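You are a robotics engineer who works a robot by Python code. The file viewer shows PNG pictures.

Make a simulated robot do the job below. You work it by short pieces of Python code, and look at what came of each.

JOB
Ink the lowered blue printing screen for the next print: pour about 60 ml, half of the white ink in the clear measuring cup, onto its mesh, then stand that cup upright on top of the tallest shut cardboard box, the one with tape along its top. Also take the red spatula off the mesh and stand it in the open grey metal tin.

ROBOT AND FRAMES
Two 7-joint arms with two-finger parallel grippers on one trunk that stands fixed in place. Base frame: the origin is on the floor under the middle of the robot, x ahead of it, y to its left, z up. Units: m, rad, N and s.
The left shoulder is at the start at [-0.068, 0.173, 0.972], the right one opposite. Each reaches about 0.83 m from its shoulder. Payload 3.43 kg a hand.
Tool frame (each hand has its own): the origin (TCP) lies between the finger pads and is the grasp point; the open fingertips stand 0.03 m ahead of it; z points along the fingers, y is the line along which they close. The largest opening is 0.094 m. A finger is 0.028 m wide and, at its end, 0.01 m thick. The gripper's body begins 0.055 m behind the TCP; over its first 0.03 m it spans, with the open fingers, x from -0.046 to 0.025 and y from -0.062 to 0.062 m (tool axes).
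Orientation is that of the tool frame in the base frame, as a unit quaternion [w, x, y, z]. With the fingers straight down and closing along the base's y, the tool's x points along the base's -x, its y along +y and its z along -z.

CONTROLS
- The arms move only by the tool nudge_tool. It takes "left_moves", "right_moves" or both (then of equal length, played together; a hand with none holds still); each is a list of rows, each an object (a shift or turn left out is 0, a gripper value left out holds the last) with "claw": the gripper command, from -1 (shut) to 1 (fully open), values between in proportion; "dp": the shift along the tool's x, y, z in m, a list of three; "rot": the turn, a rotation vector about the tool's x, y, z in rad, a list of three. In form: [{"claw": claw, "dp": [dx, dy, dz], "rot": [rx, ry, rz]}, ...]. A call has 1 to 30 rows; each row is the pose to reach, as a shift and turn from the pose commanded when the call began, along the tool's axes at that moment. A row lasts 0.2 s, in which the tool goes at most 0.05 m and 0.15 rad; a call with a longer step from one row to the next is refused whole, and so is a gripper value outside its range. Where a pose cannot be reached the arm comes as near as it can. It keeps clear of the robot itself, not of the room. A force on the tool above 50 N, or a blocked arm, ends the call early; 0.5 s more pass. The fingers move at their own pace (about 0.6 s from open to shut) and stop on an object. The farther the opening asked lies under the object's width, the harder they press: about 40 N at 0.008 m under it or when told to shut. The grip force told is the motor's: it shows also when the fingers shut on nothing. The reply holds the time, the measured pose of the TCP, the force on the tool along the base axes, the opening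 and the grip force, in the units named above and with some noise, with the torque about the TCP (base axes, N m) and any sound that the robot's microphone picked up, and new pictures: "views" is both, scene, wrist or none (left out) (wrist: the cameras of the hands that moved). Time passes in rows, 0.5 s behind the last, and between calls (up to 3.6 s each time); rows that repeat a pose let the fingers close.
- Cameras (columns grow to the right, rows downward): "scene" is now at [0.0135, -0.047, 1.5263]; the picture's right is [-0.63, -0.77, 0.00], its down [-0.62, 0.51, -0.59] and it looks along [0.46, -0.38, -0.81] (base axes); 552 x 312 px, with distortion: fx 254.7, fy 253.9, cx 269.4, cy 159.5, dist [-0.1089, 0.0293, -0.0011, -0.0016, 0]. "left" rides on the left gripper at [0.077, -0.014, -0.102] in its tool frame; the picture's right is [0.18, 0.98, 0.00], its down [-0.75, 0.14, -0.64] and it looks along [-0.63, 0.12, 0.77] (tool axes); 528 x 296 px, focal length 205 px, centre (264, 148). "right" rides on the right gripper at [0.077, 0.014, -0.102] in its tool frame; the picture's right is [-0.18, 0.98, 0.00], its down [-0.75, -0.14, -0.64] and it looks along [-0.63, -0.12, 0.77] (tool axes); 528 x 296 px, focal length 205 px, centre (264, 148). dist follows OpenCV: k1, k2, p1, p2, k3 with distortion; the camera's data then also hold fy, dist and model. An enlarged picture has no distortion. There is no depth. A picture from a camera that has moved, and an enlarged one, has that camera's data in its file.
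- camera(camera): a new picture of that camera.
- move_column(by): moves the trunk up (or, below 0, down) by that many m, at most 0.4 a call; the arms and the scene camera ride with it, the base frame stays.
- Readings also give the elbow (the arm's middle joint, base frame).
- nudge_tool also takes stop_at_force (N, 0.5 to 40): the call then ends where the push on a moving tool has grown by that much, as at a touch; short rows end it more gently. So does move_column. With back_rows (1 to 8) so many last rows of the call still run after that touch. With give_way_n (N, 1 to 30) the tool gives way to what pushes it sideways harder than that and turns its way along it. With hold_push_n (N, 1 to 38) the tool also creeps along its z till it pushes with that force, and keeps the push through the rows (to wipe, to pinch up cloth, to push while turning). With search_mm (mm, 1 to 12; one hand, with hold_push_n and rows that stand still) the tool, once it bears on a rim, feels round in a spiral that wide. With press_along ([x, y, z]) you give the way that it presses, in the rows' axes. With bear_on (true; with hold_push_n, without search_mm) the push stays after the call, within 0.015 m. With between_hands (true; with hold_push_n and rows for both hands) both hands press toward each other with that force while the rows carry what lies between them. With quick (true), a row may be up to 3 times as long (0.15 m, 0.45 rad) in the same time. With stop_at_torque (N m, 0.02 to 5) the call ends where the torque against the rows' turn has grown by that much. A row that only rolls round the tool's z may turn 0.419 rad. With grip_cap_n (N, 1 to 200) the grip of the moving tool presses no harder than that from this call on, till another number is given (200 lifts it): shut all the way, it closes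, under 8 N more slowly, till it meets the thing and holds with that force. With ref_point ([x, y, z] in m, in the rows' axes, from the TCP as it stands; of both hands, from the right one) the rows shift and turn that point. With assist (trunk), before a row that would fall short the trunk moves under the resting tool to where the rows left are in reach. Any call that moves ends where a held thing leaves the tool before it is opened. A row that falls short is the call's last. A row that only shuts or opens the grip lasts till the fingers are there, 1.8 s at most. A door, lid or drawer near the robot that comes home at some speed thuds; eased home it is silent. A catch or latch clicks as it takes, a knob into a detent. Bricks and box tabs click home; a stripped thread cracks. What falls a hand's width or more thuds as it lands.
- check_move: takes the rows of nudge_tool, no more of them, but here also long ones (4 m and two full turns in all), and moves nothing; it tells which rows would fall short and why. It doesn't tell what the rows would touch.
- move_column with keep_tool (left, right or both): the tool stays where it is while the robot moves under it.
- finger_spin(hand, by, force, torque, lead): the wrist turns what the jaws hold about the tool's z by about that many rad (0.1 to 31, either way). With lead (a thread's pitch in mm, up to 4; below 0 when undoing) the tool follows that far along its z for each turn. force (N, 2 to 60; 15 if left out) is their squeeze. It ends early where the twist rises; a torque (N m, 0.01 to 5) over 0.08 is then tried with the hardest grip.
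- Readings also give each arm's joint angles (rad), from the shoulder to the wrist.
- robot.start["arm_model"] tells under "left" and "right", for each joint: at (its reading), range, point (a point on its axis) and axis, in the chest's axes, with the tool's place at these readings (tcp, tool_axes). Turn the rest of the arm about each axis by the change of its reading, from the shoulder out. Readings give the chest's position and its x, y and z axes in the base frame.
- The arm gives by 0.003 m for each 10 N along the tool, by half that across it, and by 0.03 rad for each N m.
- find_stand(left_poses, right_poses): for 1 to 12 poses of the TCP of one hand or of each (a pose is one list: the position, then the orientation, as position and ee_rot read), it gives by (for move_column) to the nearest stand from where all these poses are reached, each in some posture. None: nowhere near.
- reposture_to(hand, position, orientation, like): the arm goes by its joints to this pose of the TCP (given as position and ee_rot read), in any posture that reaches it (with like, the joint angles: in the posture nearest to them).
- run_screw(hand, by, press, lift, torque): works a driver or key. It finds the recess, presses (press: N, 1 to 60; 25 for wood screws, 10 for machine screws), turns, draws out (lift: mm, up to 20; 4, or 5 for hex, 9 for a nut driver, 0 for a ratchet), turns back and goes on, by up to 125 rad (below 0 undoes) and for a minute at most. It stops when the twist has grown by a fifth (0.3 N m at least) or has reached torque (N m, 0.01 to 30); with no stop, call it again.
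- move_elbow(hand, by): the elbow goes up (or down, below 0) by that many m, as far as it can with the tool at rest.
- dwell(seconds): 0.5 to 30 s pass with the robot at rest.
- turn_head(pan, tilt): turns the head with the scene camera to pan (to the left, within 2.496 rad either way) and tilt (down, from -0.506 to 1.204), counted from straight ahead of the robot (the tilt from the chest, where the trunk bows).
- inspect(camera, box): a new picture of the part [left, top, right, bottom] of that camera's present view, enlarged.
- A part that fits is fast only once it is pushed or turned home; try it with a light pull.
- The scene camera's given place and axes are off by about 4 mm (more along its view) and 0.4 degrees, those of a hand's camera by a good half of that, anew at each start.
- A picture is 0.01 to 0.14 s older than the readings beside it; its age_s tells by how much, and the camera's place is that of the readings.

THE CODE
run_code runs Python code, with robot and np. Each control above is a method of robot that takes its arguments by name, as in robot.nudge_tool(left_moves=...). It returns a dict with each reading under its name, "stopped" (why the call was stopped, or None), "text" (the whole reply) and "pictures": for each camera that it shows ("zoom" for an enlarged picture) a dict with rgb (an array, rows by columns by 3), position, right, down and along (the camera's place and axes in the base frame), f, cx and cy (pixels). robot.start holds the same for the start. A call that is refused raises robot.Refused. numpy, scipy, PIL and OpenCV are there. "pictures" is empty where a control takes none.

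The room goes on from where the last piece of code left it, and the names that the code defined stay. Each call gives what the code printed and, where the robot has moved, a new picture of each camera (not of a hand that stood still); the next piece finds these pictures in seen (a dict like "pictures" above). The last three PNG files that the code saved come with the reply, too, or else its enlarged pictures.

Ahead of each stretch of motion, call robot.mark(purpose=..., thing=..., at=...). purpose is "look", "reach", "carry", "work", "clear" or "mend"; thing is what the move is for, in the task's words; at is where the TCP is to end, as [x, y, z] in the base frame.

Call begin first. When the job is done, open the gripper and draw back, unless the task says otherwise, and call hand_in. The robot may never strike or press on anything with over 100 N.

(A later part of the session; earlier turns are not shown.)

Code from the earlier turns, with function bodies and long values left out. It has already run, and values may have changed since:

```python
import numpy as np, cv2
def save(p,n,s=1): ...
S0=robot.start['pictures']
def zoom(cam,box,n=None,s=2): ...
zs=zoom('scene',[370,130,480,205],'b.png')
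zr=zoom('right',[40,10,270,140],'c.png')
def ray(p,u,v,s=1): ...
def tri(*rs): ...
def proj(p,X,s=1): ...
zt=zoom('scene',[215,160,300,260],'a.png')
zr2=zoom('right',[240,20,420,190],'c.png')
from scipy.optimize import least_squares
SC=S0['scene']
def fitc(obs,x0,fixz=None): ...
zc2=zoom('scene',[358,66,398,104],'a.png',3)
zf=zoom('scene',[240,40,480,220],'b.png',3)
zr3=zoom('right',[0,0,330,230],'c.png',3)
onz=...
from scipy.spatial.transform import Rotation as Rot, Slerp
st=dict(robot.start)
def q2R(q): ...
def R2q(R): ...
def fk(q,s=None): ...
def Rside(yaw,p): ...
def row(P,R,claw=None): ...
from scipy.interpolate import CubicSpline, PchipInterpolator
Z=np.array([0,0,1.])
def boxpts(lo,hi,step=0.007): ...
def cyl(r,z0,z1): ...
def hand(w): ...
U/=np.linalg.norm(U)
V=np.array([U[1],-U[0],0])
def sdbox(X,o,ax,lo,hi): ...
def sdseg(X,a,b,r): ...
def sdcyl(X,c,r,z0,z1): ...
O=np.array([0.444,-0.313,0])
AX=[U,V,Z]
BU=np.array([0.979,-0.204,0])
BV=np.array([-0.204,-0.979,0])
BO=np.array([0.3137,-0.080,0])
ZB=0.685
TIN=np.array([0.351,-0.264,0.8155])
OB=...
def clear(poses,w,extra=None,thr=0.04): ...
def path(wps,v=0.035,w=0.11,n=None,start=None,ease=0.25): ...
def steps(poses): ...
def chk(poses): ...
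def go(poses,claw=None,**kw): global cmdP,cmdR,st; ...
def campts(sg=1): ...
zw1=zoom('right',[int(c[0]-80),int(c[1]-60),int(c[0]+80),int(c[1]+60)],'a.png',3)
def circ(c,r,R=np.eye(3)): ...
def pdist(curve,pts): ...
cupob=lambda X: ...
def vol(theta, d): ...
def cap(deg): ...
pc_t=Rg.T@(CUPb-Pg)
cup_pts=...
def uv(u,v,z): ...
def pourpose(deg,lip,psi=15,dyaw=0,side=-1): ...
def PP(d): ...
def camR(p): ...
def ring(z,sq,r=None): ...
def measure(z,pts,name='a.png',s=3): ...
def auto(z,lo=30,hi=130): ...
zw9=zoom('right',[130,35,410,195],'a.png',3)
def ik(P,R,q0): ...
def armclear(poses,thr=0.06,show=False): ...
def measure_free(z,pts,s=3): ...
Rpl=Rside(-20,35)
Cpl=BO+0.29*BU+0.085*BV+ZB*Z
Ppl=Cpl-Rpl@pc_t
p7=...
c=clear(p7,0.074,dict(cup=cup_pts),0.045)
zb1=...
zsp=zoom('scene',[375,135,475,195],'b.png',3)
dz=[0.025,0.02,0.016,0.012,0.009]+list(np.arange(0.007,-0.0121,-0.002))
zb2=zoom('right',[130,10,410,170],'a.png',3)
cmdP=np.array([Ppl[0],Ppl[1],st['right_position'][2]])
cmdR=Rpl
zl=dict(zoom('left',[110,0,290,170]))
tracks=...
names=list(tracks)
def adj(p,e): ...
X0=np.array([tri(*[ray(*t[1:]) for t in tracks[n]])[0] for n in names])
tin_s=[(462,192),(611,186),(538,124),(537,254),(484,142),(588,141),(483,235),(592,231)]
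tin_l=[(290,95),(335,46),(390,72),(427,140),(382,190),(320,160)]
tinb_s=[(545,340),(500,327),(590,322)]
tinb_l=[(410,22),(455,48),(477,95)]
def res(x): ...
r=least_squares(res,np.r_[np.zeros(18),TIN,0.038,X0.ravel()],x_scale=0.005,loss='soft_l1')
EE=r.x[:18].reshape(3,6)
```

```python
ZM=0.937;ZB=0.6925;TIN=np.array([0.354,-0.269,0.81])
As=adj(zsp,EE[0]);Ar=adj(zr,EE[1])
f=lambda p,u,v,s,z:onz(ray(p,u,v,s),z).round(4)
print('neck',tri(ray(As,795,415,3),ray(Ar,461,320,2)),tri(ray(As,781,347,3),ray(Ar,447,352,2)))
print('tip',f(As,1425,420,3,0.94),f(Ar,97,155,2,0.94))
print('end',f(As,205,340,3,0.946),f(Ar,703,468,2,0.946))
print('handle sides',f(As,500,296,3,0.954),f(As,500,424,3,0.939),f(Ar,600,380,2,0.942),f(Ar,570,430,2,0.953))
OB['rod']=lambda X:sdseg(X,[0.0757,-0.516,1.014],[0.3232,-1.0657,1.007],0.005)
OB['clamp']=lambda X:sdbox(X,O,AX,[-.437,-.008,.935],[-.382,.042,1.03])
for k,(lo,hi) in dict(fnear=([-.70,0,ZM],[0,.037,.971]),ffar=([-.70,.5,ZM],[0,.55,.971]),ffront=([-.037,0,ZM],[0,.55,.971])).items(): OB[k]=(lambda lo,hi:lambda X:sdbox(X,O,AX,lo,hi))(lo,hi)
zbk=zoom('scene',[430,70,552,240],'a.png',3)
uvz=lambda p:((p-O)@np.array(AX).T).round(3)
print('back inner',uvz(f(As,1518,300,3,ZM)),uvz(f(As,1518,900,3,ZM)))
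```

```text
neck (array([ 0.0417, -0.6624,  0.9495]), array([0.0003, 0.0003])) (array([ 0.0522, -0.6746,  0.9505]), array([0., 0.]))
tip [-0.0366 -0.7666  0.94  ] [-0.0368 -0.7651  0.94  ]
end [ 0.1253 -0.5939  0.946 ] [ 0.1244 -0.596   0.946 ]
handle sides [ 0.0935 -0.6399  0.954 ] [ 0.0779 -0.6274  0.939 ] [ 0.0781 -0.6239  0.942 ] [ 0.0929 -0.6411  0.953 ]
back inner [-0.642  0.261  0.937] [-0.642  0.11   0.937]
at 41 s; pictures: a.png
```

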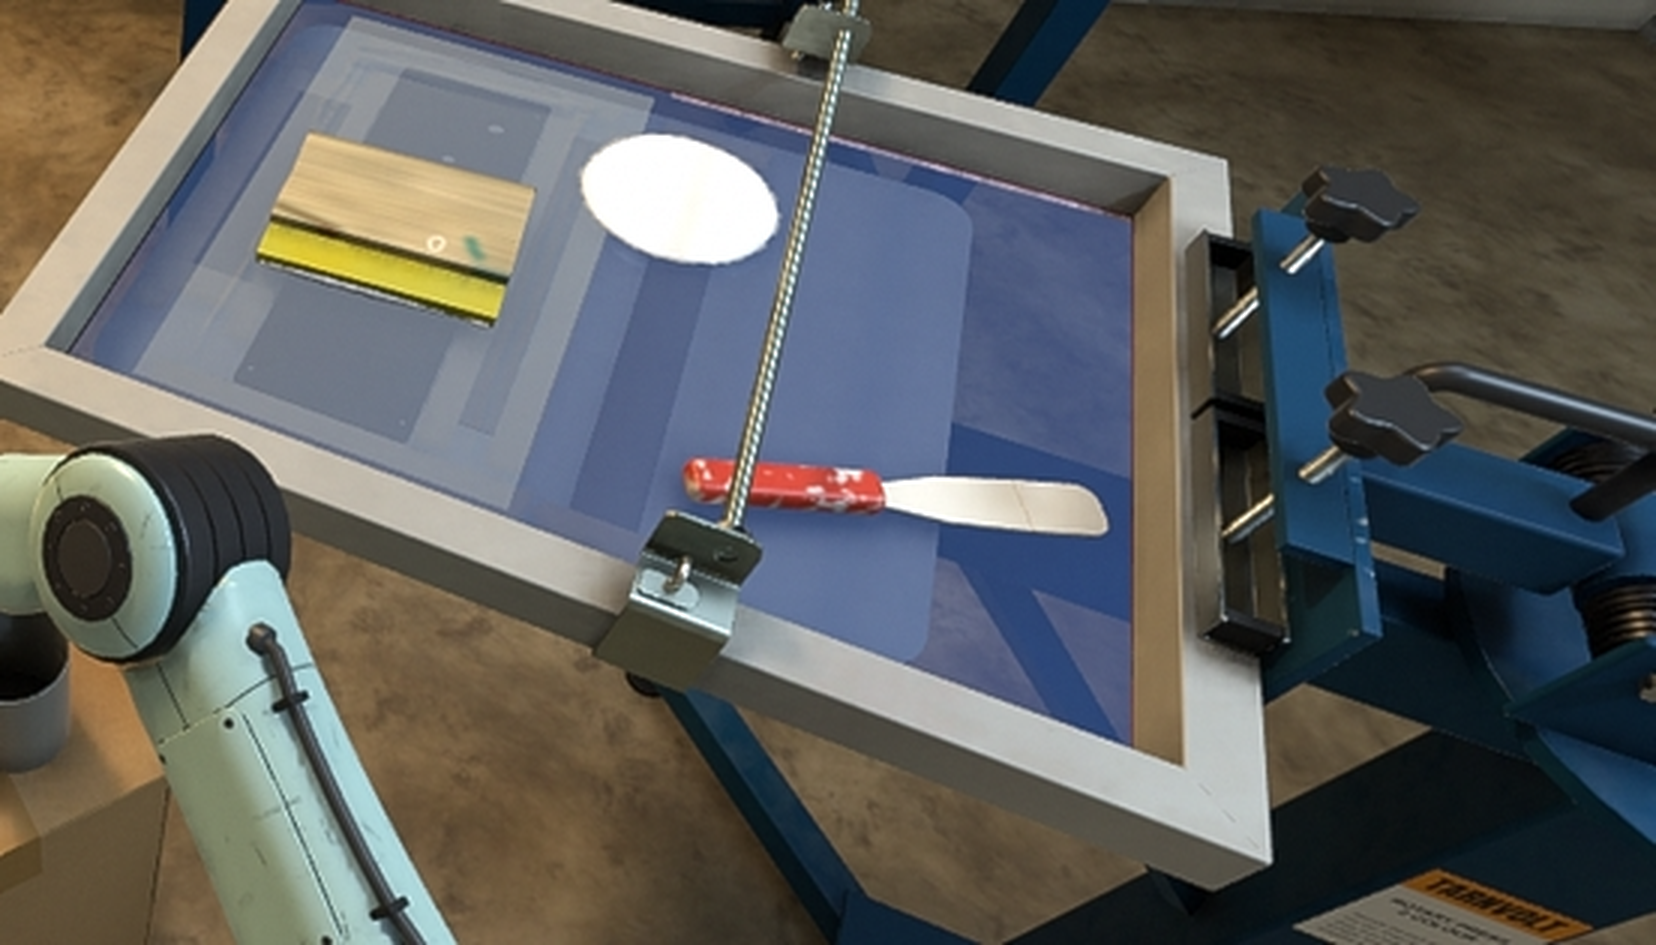

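```python
OB['fback']=lambda X:sdbox(X,O,AX,[-.685,0,ZM],[-.642,.55,.971])
OB['bclamp']=lambda X:sdbox(X,O,AX,[-.72,.09,ZM],[-.648,.45,1.04])
OB['knobs']=lambda X:np.minimum(sdcyl(X,uv(-.668,.14,0),0.032,1.0,1.11),sdcyl(X,uv(-.668,.36,0),0.032,1.0,1.11))
Ab=adj(zbk,EE[0]);print([uvz(f(Ab,u,v,3,0.978)) for u,v in((1228,538),(1218,335))],[uvz(f(Ab,1395,412,3,z)) for z in (1.07,1.09,1.11)])
CUPpl=np.array([Cpl[0],Cpl[1],ZB])
OB['cup']=lambda X:np.maximum(np.hypot(X[:,0]-CUPpl[0],X[:,1]-CUPpl[1])-(0.0299+0.125*np.clip(X[:,2]-ZB,0,0.084)),X[:,2]-ZB-0.084)
sa=np.radians(-134.6);sdir=np.array([np.cos(sa),np.sin(sa),0])
Hend=np.array([0.0845,-0.6325,0.947])-0.055*sdir
Rs=Rside(45.4,90);Ps=Hend+0.070*sdir;Ps[2]=ZM+0.033
print(Ps,uvz(Ps),clear([(Ps,Rs)],0.05))
Pspre=Ps+0.085*Z+0.008*sdir
p8=path([(cmdP-0.045*Rpl[:,2]+0.035*Z,Rpl),(np.array([0.53,-0.205,0.93]),Rside(-8,37)),(np.array([0.50,-0.27,1.045]),Rside(5,42)),(np.array([0.33,-0.50,1.095]),Rside(22,62)),(np.array([0.14,-0.62,1.09]),Rside(40,84)),(Pspre,Rs)],v=0.04,w=0.12,ease=0.15)
print(clear(p8,0.094));chk(p8);print(armclear(p8+[(Ps,Rs)],show=True))
```

```text
[array([-0.663,  0.183,  0.978]), array([-0.663,  0.346,  0.978])] [array([-0.673,  0.199,  1.07 ]), array([-0.656,  0.172,  1.09 ]), array([-0.639,  0.145,  1.11 ])]
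[ 0.0739677  -0.64318039  0.97      ] [-0.473  0.149  0.97 ] {('fing', 'mesh'): (0.003, 0), ('fing', 'rod'): (0.018, 0), ('body', 'rod'): (0.01, 0)}
{('fing', 'box'): (0.024, 0), ('fing', 'cup'): (0.008, 2), ('body', 'cup'): (0.011, 0), ('cam', 'box'): (0.029, 0), ('body', 'tin'): (0.038, 2), ('fing', 'rod'): (0.02, 25)}
(28, np.float64(0.0446), 0.093) every row is in reach
0 [ 0.16  0.9   0.24  1.57 -2.41  0.76  2.23] [ 0.23 -0.27  1.08] [ 0.41 -0.16  0.86] 0.0
1 [ 0.15  0.87  0.24  1.62 -2.4   0.78  2.24] [ 0.22 -0.27  1.09] [ 0.4  -0.16  0.87] 0.0
2 [ 0.14  0.79  0.25  1.71 -2.38  0.8   2.24] [ 0.21 -0.27  1.11] [ 0.39 -0.15  0.89] 0.0
3 [ 0.12  0.7   0.26  1.78 -2.32  0.81  2.21] [ 0.2  -0.27  1.13] [ 0.38 -0.15  0.93] 0.0
4 [ 0.11  0.6   0.27  1.8  -2.24  0.73  2.12] [ 0.18 -0.27  1.16] [ 0.37 -0.15  0.97] 0.0
5 [ 0.11  0.49  0.27  1.81 -2.15  0.61  1.98] [ 0.15 -0.28  1.19] [ 0.37 -0.17  1.01] 0.0
6 [ 0.1   0.4   0.26  1.8  -1.99  0.48  1.77] [ 0.13 -0.28  1.21] [ 0.37 -0.18  1.05] 0.0
7 [ 0.12  0.31  0.27  1.77 -1.7   0.39  1.43] [ 0.11 -0.28  1.22] [ 0.36 -0.2   1.09] 0.001
8 [ 0.3   0.23  0.44  1.72 -1.23  0.35  0.88] [ 0.08 -0.29  1.23] [ 0.36 -0.23  1.13] 0.001
9 [ 0.56  0.18  0.66  1.65 -0.78  0.4   0.35] [ 0.06 -0.31  1.24] [ 0.35 -0.27  1.17] 0.001
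10 [ 0.75  0.15  0.79  1.6  -0.48  0.47 -0.  ] [ 0.05 -0.31  1.24] [ 0.34 -0.3   1.19] 0.001
11 [ 0.89  0.12  0.86  1.56 -0.23  0.56 -0.3 ] [ 0.04 -0.31  1.24] [ 0.33 -0.33  1.21] 0.0
12 [ 1.01  0.09  0.86  1.5  -0.03  0.69 -0.54] [ 0.03 -0.31  1.25] [ 0.32 -0.37  1.22] 0.0
13 [ 1.09  0.06  0.84  1.44  0.1   0.83 -0.72] [ 0.02 -0.31  1.25] [ 0.31 -0.4   1.24] 0.0
14 [ 1.16  0.06  0.8   1.36  0.17  0.97 -0.85] [ 0.02 -0.31  1.25] [ 0.29 -0.44  1.25] 0.0
15 [ 1.22  0.08  0.77  1.27  0.19  1.12 -0.95] [ 0.02 -0.32  1.25] [ 0.27 -0.48  1.26] 0.0
16 [ 1.27  0.1   0.74  1.19  0.18  1.25 -1.04] [ 0.02 -0.33  1.24] [ 0.26 -0.51  1.27] 0.0
17 [ 1.31  0.14  0.72  1.1   0.16  1.36 -1.12] [ 0.02 -0.34  1.24] [ 0.24 -0.54  1.28] 0.0
18 [ 1.34  0.16  0.69  1.03  0.13  1.47 -1.21] [ 0.02 -0.35  1.23] [ 0.22 -0.56  1.28] 0.0
19 [ 1.37  0.19  0.67  0.96  0.08  1.57 -1.31] [ 0.01 -0.36  1.23] [ 0.2  -0.58  1.29] 0.0
20 [ 1.41  0.21  0.65  0.91  0.03  1.65 -1.42] [ 0.01 -0.36  1.22] [ 0.18 -0.6   1.29] 0.0
21 [ 1.46  0.22  0.63  0.87 -0.01  1.7  -1.55] [ 0.01 -0.37  1.22] [ 0.16 -0.61  1.29] 0.0
22 [ 1.51  0.23  0.6   0.85 -0.05  1.73 -1.68] [-0.   -0.37  1.22] [ 0.14 -0.63  1.29] 0.0
23 [ 1.58  0.22  0.58  0.86 -0.07  1.72 -1.81] [-0.01 -0.37  1.22] [ 0.12 -0.64  1.29] 0.0
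24 [ 1.65  0.2   0.56  0.94 -0.06  1.66 -1.93] [-0.01 -0.37  1.22] [ 0.09 -0.64  1.28] 0.0
25 [ 1.7   0.19  0.54  1.01 -0.06  1.59 -2.01] [-0.02 -0.37  1.23] [ 0.08 -0.65  1.27] 0.0
26 [ 1.72  0.18  0.53  1.04 -0.05  1.56 -2.05] [-0.02 -0.36  1.23] [ 0.07 -0.65  1.26] 0.0
27 [ 1.73  0.18  0.53  1.05 -0.05  1.56 -2.05] [-0.02 -0.36  1.23] [ 0.07 -0.65  1.26] 0.0
28 [ 1.72  0.18  0.53  1.33 -0.06  1.27 -2.03] [-0.02 -0.36  1.23] [ 0.07 -0.64  1.18] 0.0
{('fore2', 'tin'): (0.048, 0)}
at 41 s; pictures: scene
```

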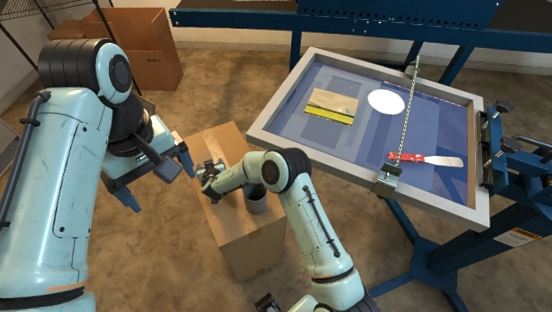

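```python
OB['knobs']=lambda X:np.minimum(sdcyl(X,uv(-.663,.183,0),0.032,1.0,1.10),sdcyl(X,uv(-.663,.346,0),0.032,1.0,1.10))
Pspre=Ps+0.09*Z+0.008*sdir
p8=path([(cmdP-0.055*Rpl[:,2]+0.025*Z,Rpl),(np.array([0.53,-0.205,0.93]),Rside(-9,37)),(np.array([0.50,-0.27,1.045]),Rside(5,42)),(np.array([0.33,-0.50,1.095]),Rside(22,62)),(np.array([0.14,-0.62,1.095]),Rside(40,84)),(Pspre,Rs)],v=0.04,w=0.12,ease=0.15)
c=clear(p8,0.094);print(c,steps(p8))
assert min(v[0] for v in c.values())>=0.007 and len(p8)<=30
robot.mark(purpose='clear',thing='clear measuring cup',at=cmdP.tolist())
r=go([(cmdP,cmdR)],claw=1)
assert st['right_width']>0.09
robot.mark(purpose='reach',thing='red spatula',at=Ps.tolist())
cw=2*0.05/0.094-1
r=go(p8,claw=[1]*14+[cw]*(len(p8)-14),views='both')
zq1=zoom('right',[100,0,420,190],'a.png',3)
zt2=zoom('scene',[180,120,300,240],'b.png',3)
zl2=zoom('left',[110,0,250,100],'c.png',3)
```

```text
{('fing', 'box'): (0.024, 0), ('fing', 'cup'): (0.009, 0), ('body', 'cup'): (0.011, 0), ('cam', 'box'): (0.029, 0), ('body', 'tin'): (0.033, 2), ('fing', 'rod'): (0.025, 25)} (28, np.float64(0.0447), 0.094)
clock: 42.0
right_position: [0.5689, -0.2166, 0.7438]
right_ee_rot: [0.453, 0.155, 0.874, -0.079]
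right_force: [-0.3, 0.5, 0.3]
right_mean force: [0.26, 0.27, -0.55]
right_moment: [0.0, -0.01, 0.05]
right_width: 0.094
right_gripper_force: 0.1
right_joint angles: [0.155, 0.908, 0.236, 1.557, -2.405, 0.75, 2.227]
right_elbow: [0.2265, -0.2657, 1.0735]
right joints allow a turn about the tool's z of: [1.745, -6.283]
trunk travel left (down, up): [-0.251, 0.085]
chest position: [-0.0968, -0.0002, 0.9757]
chest axes: [[0.9866, 0.0, -0.163], [0.0, 1.0, 0.0], [0.163, 0.0, 0.9866]]
head pan, tilt: [-0.688, 0.939]
err [0.0002 0.0016 0.0001] [ 0.0036  0.0029 -0.0008]
clock: 48.0
right_position: [0.0686, -0.6486, 1.06]
right_ee_rot: [0.0, -0.386, 0.922, -0.002]
right_force: [0.0, -0.1, 0.3]
right_moment: [0.0, 0.02, 0.07]
right_width: 0.0504
right_gripper_force: 0.0
right_joint angles: [1.58, 0.166, 0.333, 1.033, -0.002, 1.569, -2.082]
right_elbow: [-0.0143, -0.3626, 1.2303]
right joints allow a turn about the tool's z of: [5.061, -0.873]
trunk travel left (down, up): [-0.251, 0.085]
chest position: [-0.0969, -0.0001, 0.9755]
chest axes: [[0.9866, 0.0, -0.1632], [0.0, 1.0, -0.0001], [0.1632, 0.0001, 0.9866]]
head pan, tilt: [-0.688, 0.939]
err [0.0002 0.0003 0.    ] [-0.0037 -0.0015  0.0006]
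at 48 s; pictures: scene, right, a.png, b.png, c.png
```

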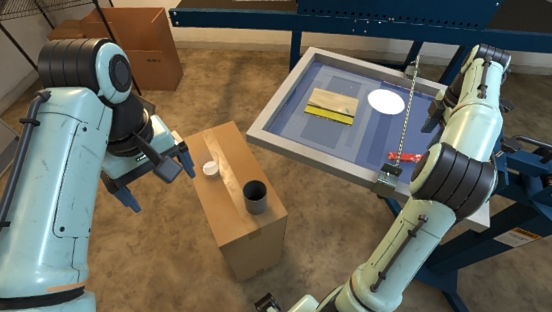

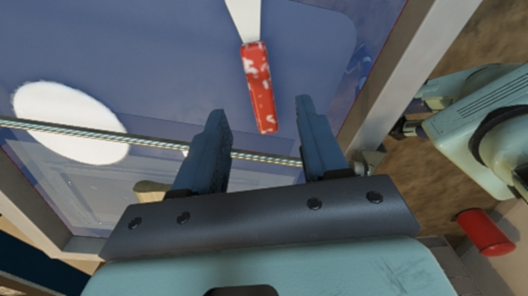

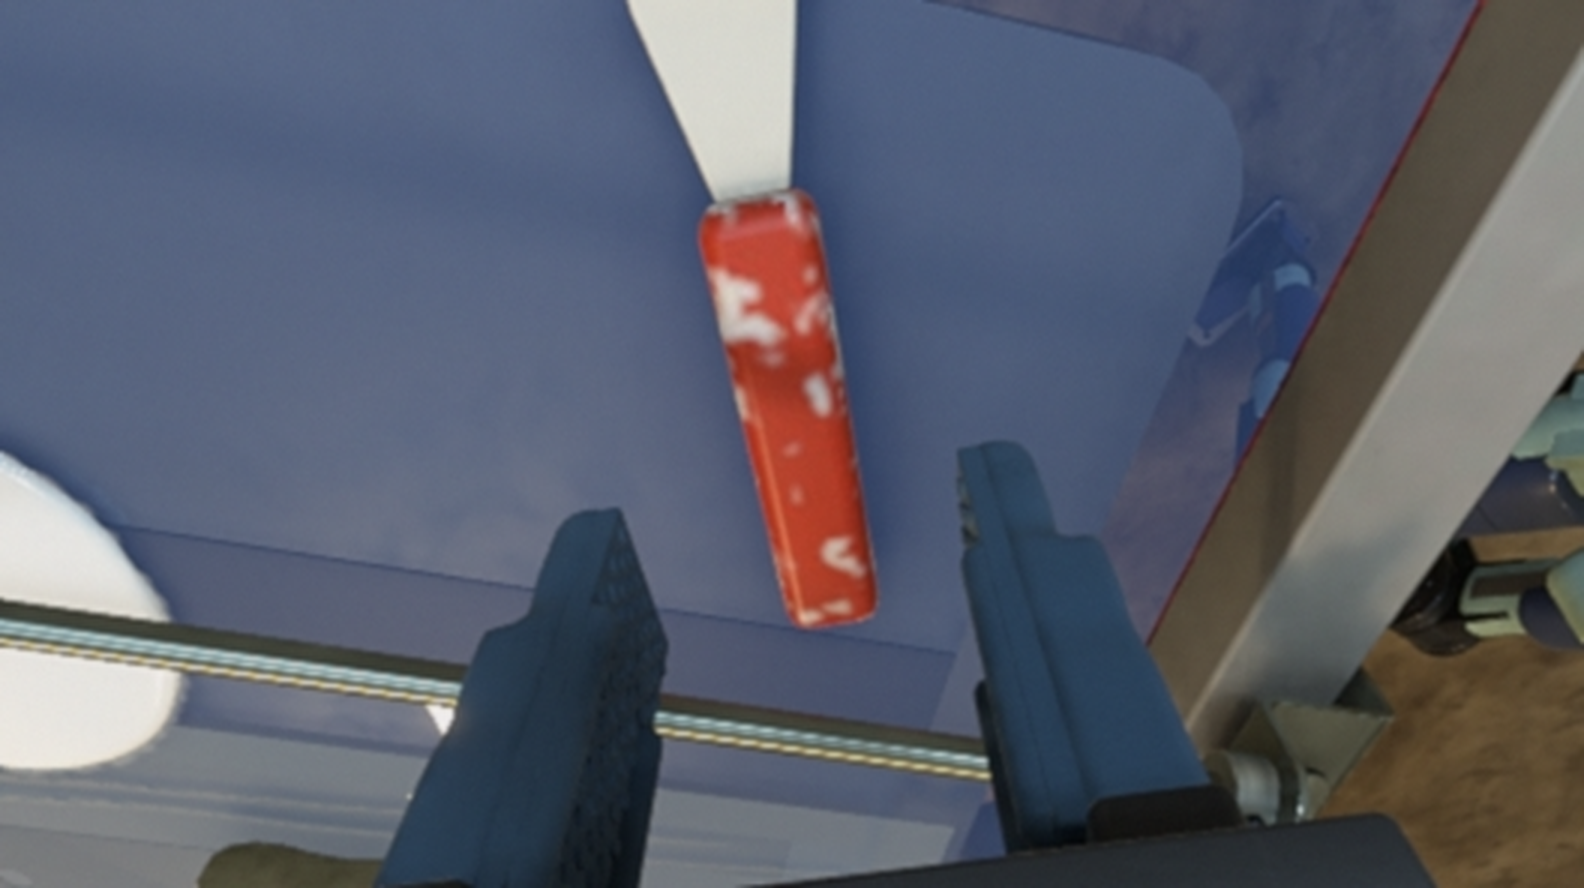

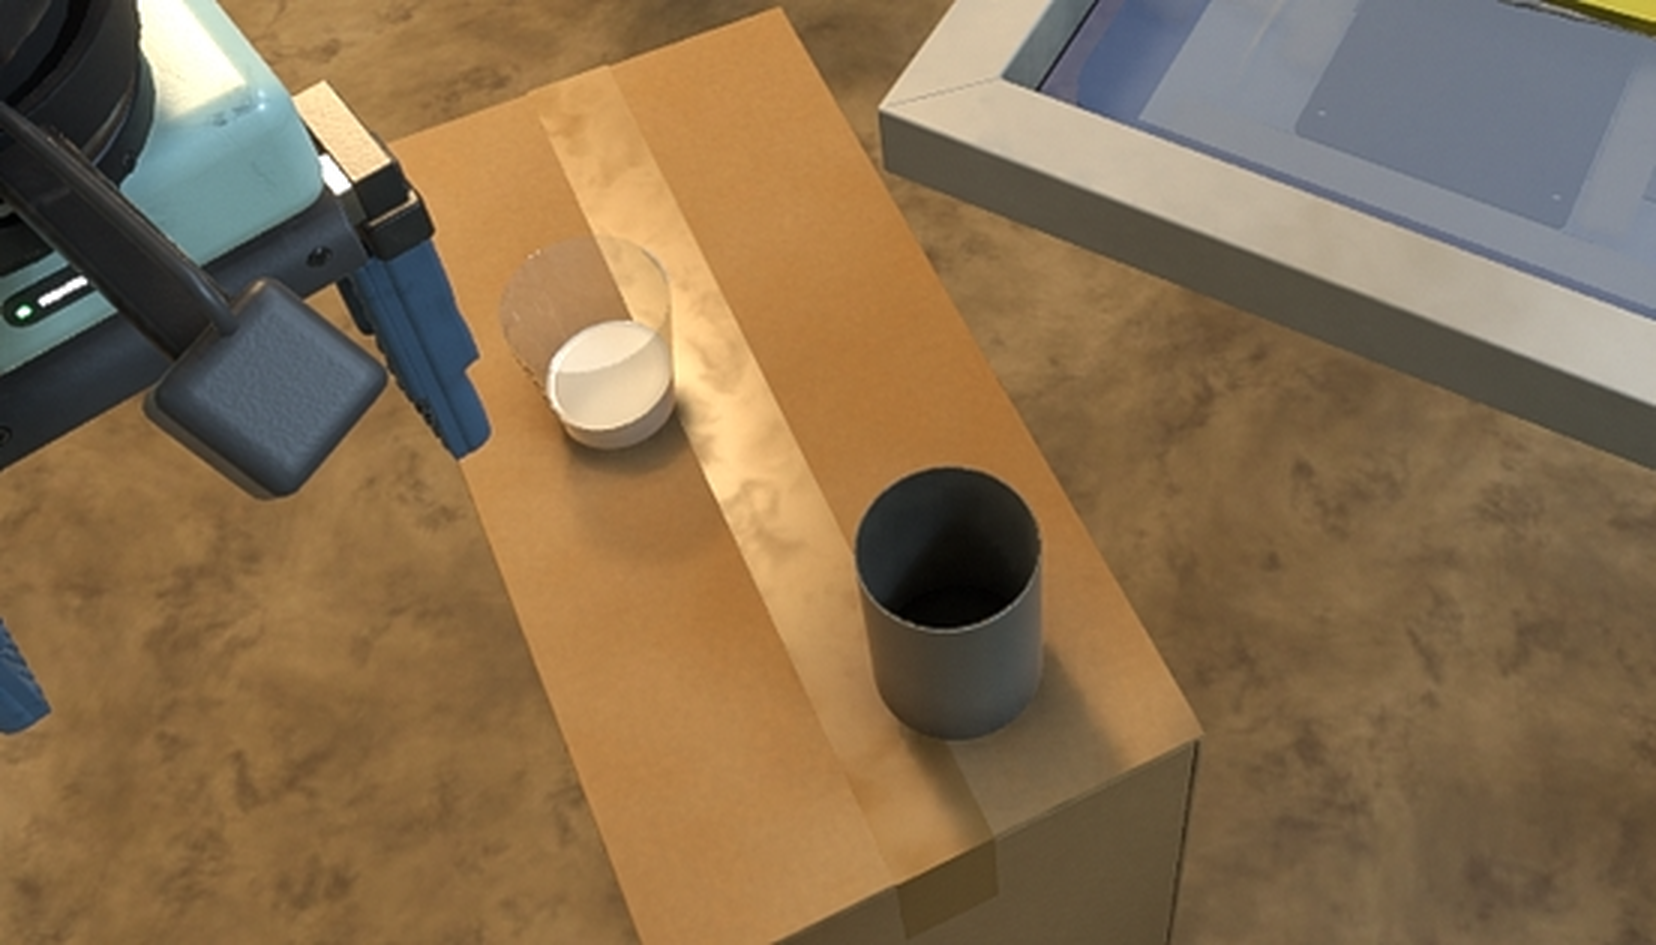

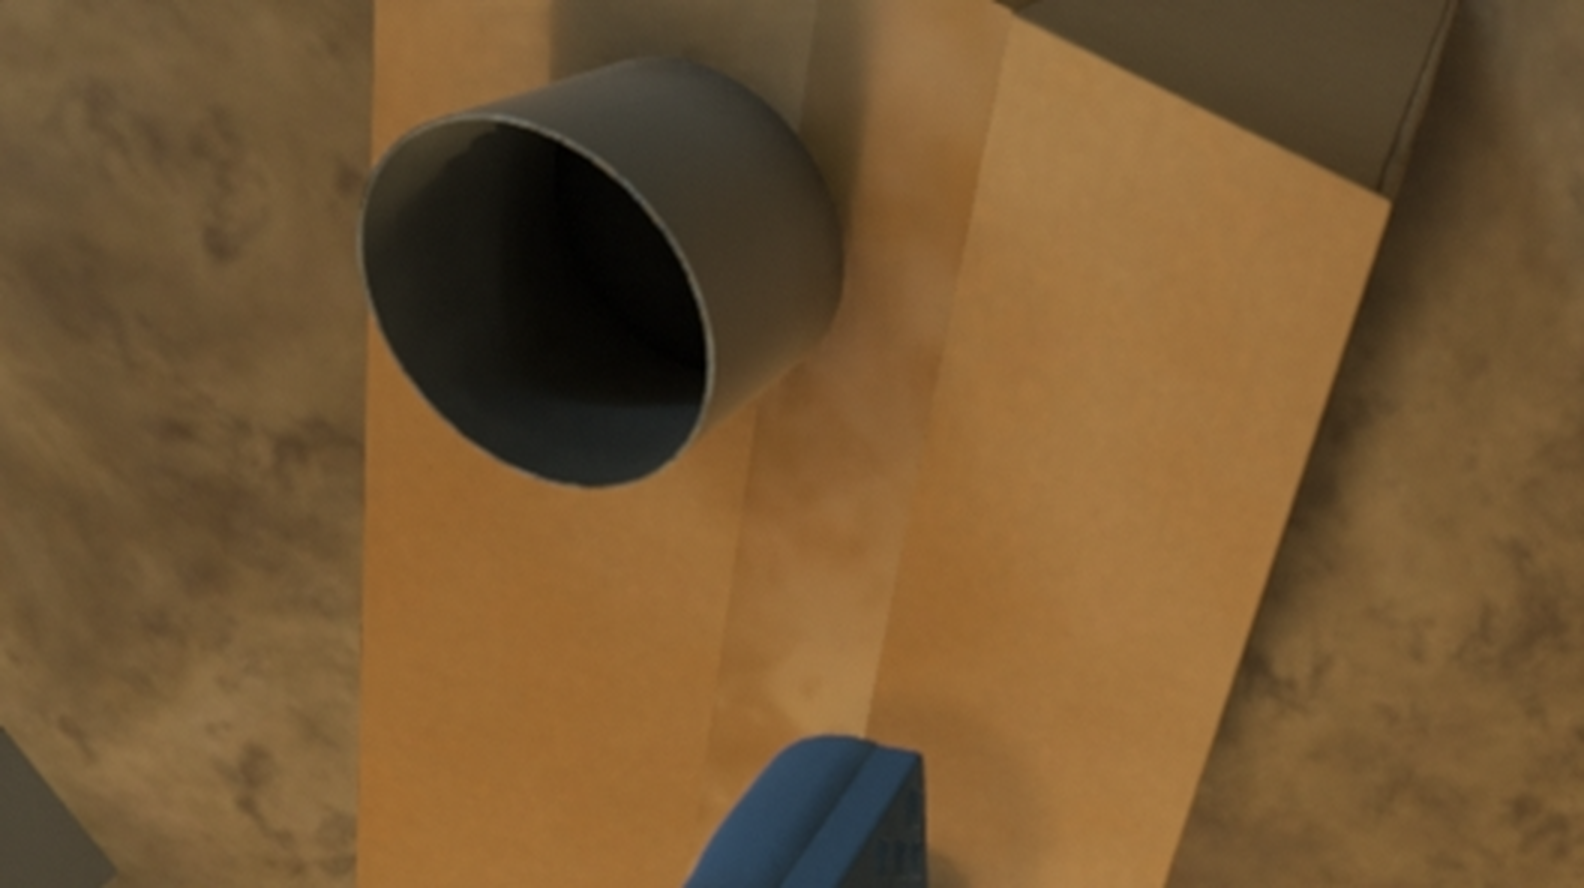

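```python
Aq=adj(zq1,EE[1])
for n,a,b,c in (('spot1',(793,449),(510,326),(581,416)),('spot2',(796,494),(446,320),(605,431)),('blob',(818,393),(585,368),(555,386)),('neck1',(790,186),(795,415),(461,320)),('neck2',(716,201),(781,347),(447,352))):
    print(n,tri(ray(Aq,*a,3),ray(As,*b,3),ray(Ar,*c,2)))
T=lambda p:(Rs.T@(p-Ps)).round(4)
for u,v in ((699,240),(818,215),(785,600),(877,590),(835,628),(755,195)): print(T(f(Aq,u,v,3,0.950)))
print('red line',uvz(f(Aq,1480,3,3,ZM)),uvz(f(Aq,1150,640,3,ZM)))
print('rod',uvz(f(Aq,10,622,3,1.011)),uvz(f(Aq,980,760,3,1.013)))
print('fingertips',proj(Aq,np.array([[0.012,-0.0252,0.03],[0.012,0.0252,0.03]])@q2R(st['right_ee_rot']).T+st['right_position'],3))
ts=[(855,550),(1041,545),(950,466),(945,631),(880,492),(1015,490),(882,607),(1015,602)];tl=[(360,240),(480,116),(600,163),(680,255),(711,370),(595,489),(460,432),(395,150)]
tbs=[(955,741),(905,725),(1010,720)];tbl=[(660,56),(760,94),(825,180),(843,270)]
def res(T):
    a,b=adj(zt2,EE[0]),adj(zl2,EE[2])
    return np.r_[pdist(proj(a,circ(T[:3],T[3]),3),ts),pdist(proj(b,circ(T[:3],T[3])+[T[5],T[6],0],3),tl),pdist(proj(a,circ([T[0],T[1],ZB],T[4]),3),tbs),pdist(proj(b,circ([T[0],T[1],ZB],T[4])+[T[5],T[6],0],3),tbl)]
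r=least_squares(res,[.354,-.269,.805,.039,.039,0,0],x_scale=0.005);print(r.x.round(4),np.abs(r.fun).max())
```

```text
spot1 (array([ 0.088 , -0.6354,  0.9519]), array([0.0008, 0.0012, 0.0013]))
spot2 (array([ 0.097 , -0.6283,  0.9515]), array([0.0002, 0.0006, 0.0007]))
blob (array([ 0.0733, -0.6386,  0.9518]), array([0.0005, 0.0005, 0.0006]))
neck1 (array([ 0.0425, -0.6667,  0.9447]), array([0.0004, 0.0008, 0.0011]))
neck2 (array([ 0.0529, -0.6779,  0.9469]), array([0.0003, 0.0006, 0.0008]))
[ 0.0338 -0.0145  0.02  ]
[0.0339 0.0106 0.02  ]
[-0.0577 -0.0151  0.02  ]
[-0.059   0.0095  0.02  ]
[-0.0692 -0.0036  0.02  ]
[ 0.04   -0.0012  0.02  ]
red line [-0.565  0.033  0.937] [-0.411  0.034  0.937]
rod [-0.422  0.296  1.011] [-0.423  0.1    1.013]
fingertips [[607.06119498 494.94937313]
 [933.81148845 437.7011495 ]]
[ 3.555e-01 -2.708e-01  8.000e-01  3.920e-02  4.040e-02 -0.000e+00
  3.000e-04] 3.231841110039401
at 48 s; pictures: none, as the robot has not moved
```

```python
TIN=np.array([0.3555,-0.2708,0.800])
OB['rod']=lambda X:sdseg(X,uv(-0.421,0.03,1.014),uv(-0.421,0.637,1.007),0.005)
OB['tin']=lambda X:np.hypot(np.hypot(X[:,0]-TIN[0],X[:,1]-TIN[1])-0.039,np.maximum(X[:,2]-TIN[2],0))-0.001
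Ps0=Ps.copy()
Ps=Ps0+Rs@[0.002,-0.0025,0.0]
p9=path([(Ps+0.025*Z+0.004*sdir,Rs),(Ps,Rs)],v=0.015,ease=0.3)
print(clear(p9,0.05),steps(p9))
robot.mark(purpose='reach',thing='red spatula',at=Ps.tolist())
r=go(p9)
if not r['stopped'] and np.linalg.norm(r['right_force'])<3:
    r=go([(Ps,Rs)]*2,claw=-1,grip_cap_n=35,views='both')
zq2=zoom('right',[100,0,420,190],'a.png',3)
```

```text
{('fing', 'rod'): (0.017, 7), ('fing', 'mesh'): (0.003, 8), ('body', 'rod'): (0.01, 8)} (9, np.float64(0.0144), 0.0)
clock: 50.1
right_position: [0.0731, -0.6463, 0.9694]
right_ee_rot: [-0.001, -0.385, 0.923, 0.0]
right_force: [-0.4, -0.4, 0.4]
right_moment: [0.01, -0.01, 0.02]
right_width: 0.0504
right_gripper_force: 0.1
right_joint angles: [1.55, 0.173, 0.319, 1.319, -0.009, 1.274, -2.065]
right_elbow: [-0.0121, -0.3634, 1.2287]
right joints allow a turn about the tool's z of: [5.061, -1.047]
trunk travel left (down, up): [-0.251, 0.085]
chest position: [-0.0969, -0.0002, 0.9755]
chest axes: [[0.9866, 0.0, -0.1632], [0.0, 1.0, 0.0], [0.1632, 0.0, 0.9866]]
head pan, tilt: [-0.688, 0.939]
err [-0.0012  0.0001 -0.0006] [-0.0008  0.0018 -0.002 ]
clock: 51.5
right_position: [0.0731, -0.6463, 0.9692]
right_ee_rot: [-0.001, -0.385, 0.923, 0.0]
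right_force: [-0.1, -0.4, -0.7]
right_mean force: [0.05, -0.05, 0.04]
right_moment: [0.04, 0.0, 0.01]
right_width: 0.0249
right_gripper_force: 31.6
right_joint angles: [1.55, 0.173, 0.319, 1.321, -0.009, 1.274, -2.065]
right_elbow: [-0.0121, -0.3634, 1.2287]
right joints allow a turn about the tool's z of: [5.061, -1.047]
trunk travel left (down, up): [-0.251, 0.085]
chest position: [-0.0969, -0.0002, 0.9755]
chest axes: [[0.9866, 0.0, -0.1632], [0.0, 1.0, 0.0], [0.1632, 0.0, 0.9866]]
head pan, tilt: [-0.688, 0.939]
err [-0.0012  0.0001 -0.0008] [-0.0008  0.0018 -0.002 ]
at 52 s; pictures: scene, right, a.png
```

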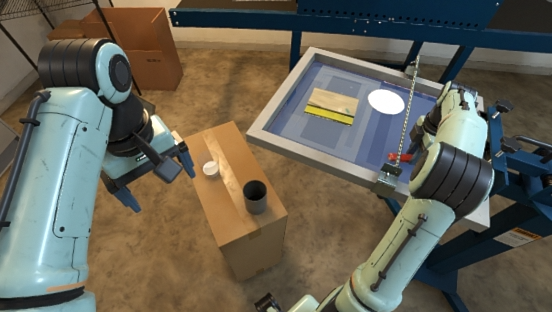

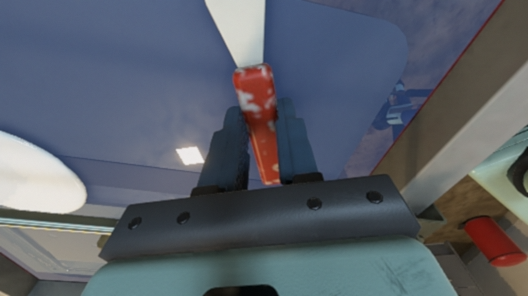

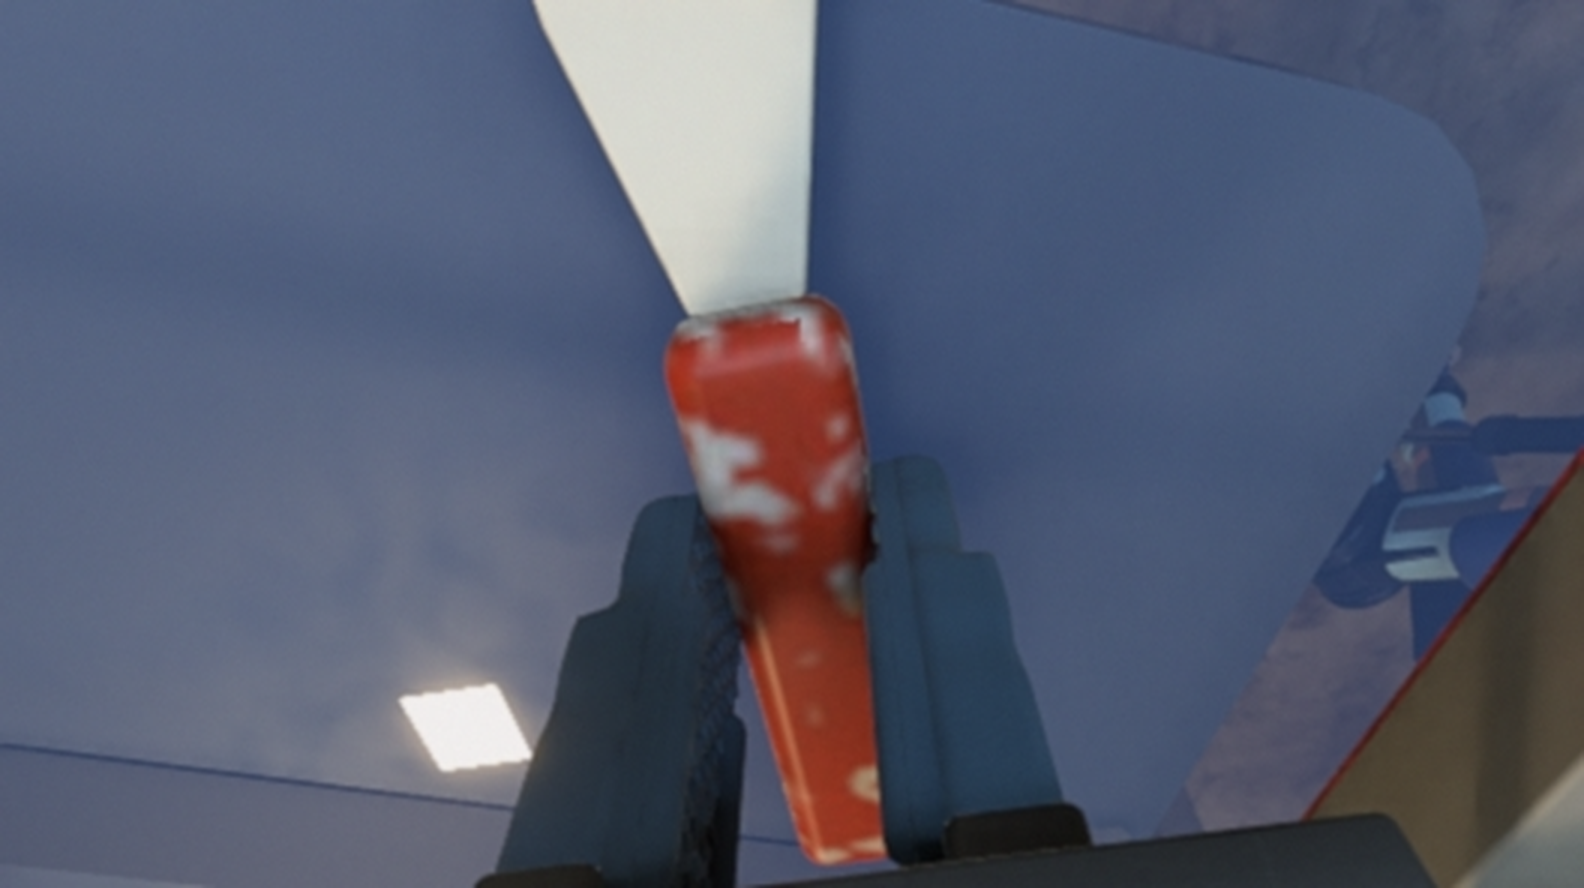

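```python
sp=np.vstack([boxpts([-0.072,-.0125,.016],[0.04,.0125,.0322],0.004),boxpts([0.04,-.0175,.023],[0.162,.0175,.027],0.005)])
tip_t=np.array([0.160,0,0.0245])
Rt=Rside(20,13);ht=np.array([np.cos(np.radians(20)),np.sin(np.radians(20)),0])
def tinpose(off,z): return (np.array([TIN[0],TIN[1],z])+off*ht-Rt@tip_t,Rt)
sub={k:OB[k] for k in('rod','fback','bclamp','knobs','clamp','fnear')}
def mc(poses):
    X=np.vstack([sp,campts()]);return {k:round(float(min(f_(X@R.T+P).min() for P,R in poses)),3) for k,f_ in sub.items()}
for dy in (0,10,18,25):
  for du in (0.018,0.024,0.03):
    R1=Rside(45.4+dy,90)
    ps=path([(Ps+0.01*Z,Rs),(Ps+0.04*Z-du*U-0.01*V,R1),(Ps+0.10*Z-du*U-0.015*V,R1)],n=25)
    print(dy,du,mc(ps))
print(tinpose(0,0.83)[0],tinpose(0.006,0.695)[0])
print(clear([tinpose(0.006,0.695)],0.06,dict(sp=sp)))
```

```text
0 0.018 {'rod': -0.005, 'fback': 0.001, 'bclamp': -0.002, 'knobs': -0.019, 'clamp': 0.058, 'fnear': 0.068}
0 0.024 {'rod': 0.001, 'fback': 0.0, 'bclamp': -0.008, 'knobs': -0.025, 'clamp': 0.058, 'fnear': 0.068}
0 0.03 {'rod': 0.007, 'fback': -0.002, 'bclamp': -0.014, 'knobs': -0.03, 'clamp': 0.058, 'fnear': 0.068}
10 0.018 {'rod': -0.001, 'fback': 0.005, 'bclamp': 0.008, 'knobs': 0.001, 'clamp': 0.048, 'fnear': 0.058}
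10 0.024 {'rod': 0.005, 'fback': 0.001, 'bclamp': 0.002, 'knobs': -0.003, 'clamp': 0.048, 'fnear': 0.058}
10 0.03 {'rod': 0.011, 'fback': -0.0, 'bclamp': -0.004, 'knobs': -0.006, 'clamp': 0.049, 'fnear': 0.058}
18 0.018 {'rod': 0.003, 'fback': 0.01, 'bclamp': 0.016, 'knobs': 0.023, 'clamp': 0.041, 'fnear': 0.051}
18 0.024 {'rod': 0.009, 'fback': 0.008, 'bclamp': 0.013, 'knobs': 0.02, 'clamp': 0.043, 'fnear': 0.051}
18 0.03 {'rod': 0.015, 'fback': 0.004, 'bclamp': 0.007, 'knobs': 0.016, 'clamp': 0.045, 'fnear': 0.051}
25 0.018 {'rod': 0.008, 'fback': 0.011, 'bclamp': 0.017, 'knobs': 0.032, 'clamp': 0.038, 'fnear': 0.045}
25 0.024 {'rod': 0.014, 'fback': 0.011, 'bclamp': 0.017, 'knobs': 0.032, 'clamp': 0.041, 'fnear': 0.045}
25 0.03 {'rod': 0.02, 'fback': 0.009, 'bclamp': 0.015, 'knobs': 0.031, 'clamp': 0.044, 'fnear': 0.045}
[ 0.36688917 -0.26665468  0.99141051] [ 0.37252733 -0.26460256  0.85641051]
{('fing', 'tin'): (0.038, 0), ('body', 'mesh'): (0.031, 0), ('body', 'fnear'): (0.035, 0), ('sp', 'tin'): (0.001, 0), ('sp', 'box'): (-0.0, 0)}
at 52 s; pictures: none, as the robot has not moved
```

```python
def tpath(wps,T,ease=0.12):
    wps=[(cmdP,cmdR)]+list(wps);T=np.r_[0,np.cumsum(T)]
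    Ps_=np.array([p for p,_ in wps]);Rs_=Rot.from_matrix(np.array([r for _,r in wps]))
    n=int(np.ceil(T[-1]/(1-ease)))
    t=np.linspace(0,1,1001);vel=np.minimum(1,np.minimum(t,1-t)/ease);vel=0.5-0.5*np.cos(np.pi*vel);s=np.cumsum(vel);s/=s[-1]
    S=np.interp(np.arange(1,n+1)/n,t,s)*T[-1];M=Rs_[len(Rs_)//2]
    fP=PchipInterpolator(T,Ps_);fR=PchipInterpolator(T,(M.inv()*Rs_).as_rotvec())
    return [(fP(x),(M*Rot.from_rotvec(fR(x))).as_matrix()) for x in S]
R1=Rside(45.4+27,90)
Rt0=Rside(20,5);Pab=np.array([TIN[0],TIN[1],0.825])-0.004*ht-Rt0@tip_t
p10=tpath([(Ps+0.012*Z,Rside(47,90)),(Ps+0.036*Z-0.024*U-0.008*V,R1),(Ps+0.10*Z-0.022*U-0.02*V,R1),(np.array([0.105,-0.585,1.11]),Rside(60,84)),(np.array([0.245,-0.39,1.10]),Rside(34,48)),(Pab+[-0.02,0,0.05],Rside(22,17)),(Pab,Rt0)],[1.2,4.2,2.8,2.6,6.5,5,3])
print(Pab,clear(p10,0.025,dict(sp=sp)));chk(p10);print(armclear(p10+[tinpose(0.006,0.695)],show=True))
print(robot.check_move(right_moves=[row(*p) for p in p10[1::2]+[p10[-1],tinpose(0,0.76),tinpose(0.006,0.69),(tinpose(0.006,0.69)[0]-0.05*Rt[:,2],Rt)]])['text'])
```

```text
[ 0.34191031 -0.27574624  0.98652647] {('fing', 'mesh'): (0.004, 0), ('fing', 'rod'): (0.021, 2), ('body', 'rod'): (0.01, 0), ('sp', 'mesh'): (0.002, 0), ('sp', 'fback'): (0.011, 0), ('sp', 'bclamp'): (0.017, 0), ('sp', 'rod'): (0.008, 15), ('sp', 'knobs'): (0.037, 3), ('sp', 'clamp'): (0.001, 16), ('sp', 'fnear'): (-0.003, 19), ('body', 'fnear'): (0.018, 27), ('sp', 'tin'): (0.03, 28), ('body', 'mesh'): (0.035, 28)}
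(29, np.float64(0.0402), 0.141) every row is in reach
0 [ 1.55  0.17  0.32  1.31 -0.01  1.28 -2.07] [-0.01 -0.36  1.23] [ 0.07 -0.65  1.18] 0.0
1 [ 1.55  0.17  0.32  1.3  -0.01  1.29 -2.07] [-0.01 -0.36  1.23] [ 0.07 -0.65  1.18] 0.0
2 [ 1.55  0.17  0.32  1.29 -0.01  1.31 -2.1 ] [-0.01 -0.36  1.23] [ 0.07 -0.65  1.19] 0.0
3 [ 1.57  0.16  0.33  1.27 -0.    1.33 -2.2 ] [-0.01 -0.36  1.23] [ 0.07 -0.65  1.19] 0.0
4 [ 1.6   0.16  0.33  1.27  0.01  1.34 -2.36] [-0.01 -0.36  1.23] [ 0.06 -0.65  1.2 ] 0.0
5 [ 1.62  0.15  0.33  1.26  0.02  1.35 -2.52] [-0.02 -0.36  1.23] [ 0.06 -0.65  1.2 ] 0.0
6 [ 1.64  0.15  0.34  1.25  0.02  1.37 -2.61] [-0.02 -0.36  1.23] [ 0.05 -0.65  1.21] 0.0
7 [ 1.65  0.14  0.33  1.21  0.03  1.42 -2.62] [-0.02 -0.36  1.23] [ 0.05 -0.65  1.23] 0.0
8 [ 1.65  0.12  0.33  1.15  0.04  1.5  -2.62] [-0.02 -0.35  1.24] [ 0.05 -0.64  1.25] 0.0
9 [ 1.66  0.1   0.33  1.1   0.05  1.57 -2.63] [-0.02 -0.35  1.24] [ 0.05 -0.64  1.28] 0.0
10 [ 1.64  0.09  0.34  1.06  0.05  1.64 -2.54] [-0.01 -0.34  1.24] [ 0.06 -0.63  1.3 ] 0.0
11 [ 1.59  0.07  0.37  1.02  0.07  1.72 -2.35] [-0.01 -0.34  1.25] [ 0.08 -0.61  1.31] 0.0
12 [ 1.56  0.03  0.39  1.06  0.11  1.74 -2.2 ] [-0.01 -0.32  1.25] [ 0.1  -0.6   1.31] 0.0
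13 [ 1.55 -0.02  0.41  1.14  0.19  1.73 -2.09] [-0.   -0.31  1.26] [ 0.11 -0.58  1.31] 0.0
14 [ 1.54 -0.08  0.41  1.24  0.3   1.7  -1.99] [-0.   -0.29  1.27] [ 0.12 -0.56  1.31] 0.0
15 [ 1.53 -0.15  0.41  1.36  0.42  1.66 -1.92] [-0.   -0.27  1.27] [ 0.12 -0.54  1.3 ] 0.0
16 [ 1.51 -0.22  0.4   1.49  0.56  1.6  -1.86] [-0.   -0.25  1.28] [ 0.13 -0.52  1.29] 0.0
17 [ 1.49 -0.28  0.4   1.61  0.69  1.54 -1.83] [-0.01 -0.23  1.28] [ 0.13 -0.49  1.27] 0.0
18 [ 1.46 -0.34  0.4   1.73  0.82  1.48 -1.81] [-0.01 -0.21  1.29] [ 0.13 -0.47  1.26] 0.0
19 [ 1.43 -0.4   0.4   1.85  0.95  1.4  -1.83] [-0.01 -0.19  1.29] [ 0.13 -0.45  1.24] 0.0
20 [ 1.38 -0.45  0.42  2.    1.11  1.3  -1.88] [-0.02 -0.17  1.29] [ 0.13 -0.42  1.21] 0.0
21 [ 1.34 -0.48  0.46  2.15  1.3   1.2  -1.98] [-0.03 -0.16  1.29] [ 0.13 -0.39  1.17] 0.0
22 [ 1.3  -0.47  0.51  2.28  1.51  1.12 -2.13] [-0.03 -0.17  1.29] [ 0.14 -0.36  1.14] 0.0
23 [ 1.28 -0.41  0.56  2.36  1.7   1.09 -2.32] [-0.02 -0.18  1.29] [ 0.14 -0.35  1.1 ] 0.0
24 [ 1.28 -0.31  0.61  2.4   1.84  1.09 -2.5 ] [-0.02 -0.21  1.29] [ 0.14 -0.35  1.07] 0.0
25 [ 1.28 -0.19  0.64  2.43  1.95  1.11 -2.67] [-0.01 -0.25  1.28] [ 0.15 -0.35  1.04] 0.0
26 [ 1.27 -0.09  0.66  2.44  2.02  1.13 -2.81] [ 0.   -0.28  1.27] [ 0.15 -0.35  1.02] 0.0
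27 [ 1.27 -0.04  0.67  2.44  2.04  1.14 -2.87] [ 0.01 -0.29  1.26] [ 0.15 -0.35  1.01] 0.0
28 [ 1.27 -0.03  0.67  2.44  2.04  1.14 -2.88] [ 0.01 -0.29  1.26] [ 0.15 -0.35  1.  ] 0.0
29 [-0.08  0.47 -0.72  2.35  2.22  1.36 -3.  ] [ 0.14 -0.28  1.19] [ 0.19 -0.33  0.9 ] 0.002
{('fore2', 'fnear'): (0.041, 29), ('fore2', 'mesh'): (0.041, 29)}
every row is in reach
at 52 s; pictures: scene
```

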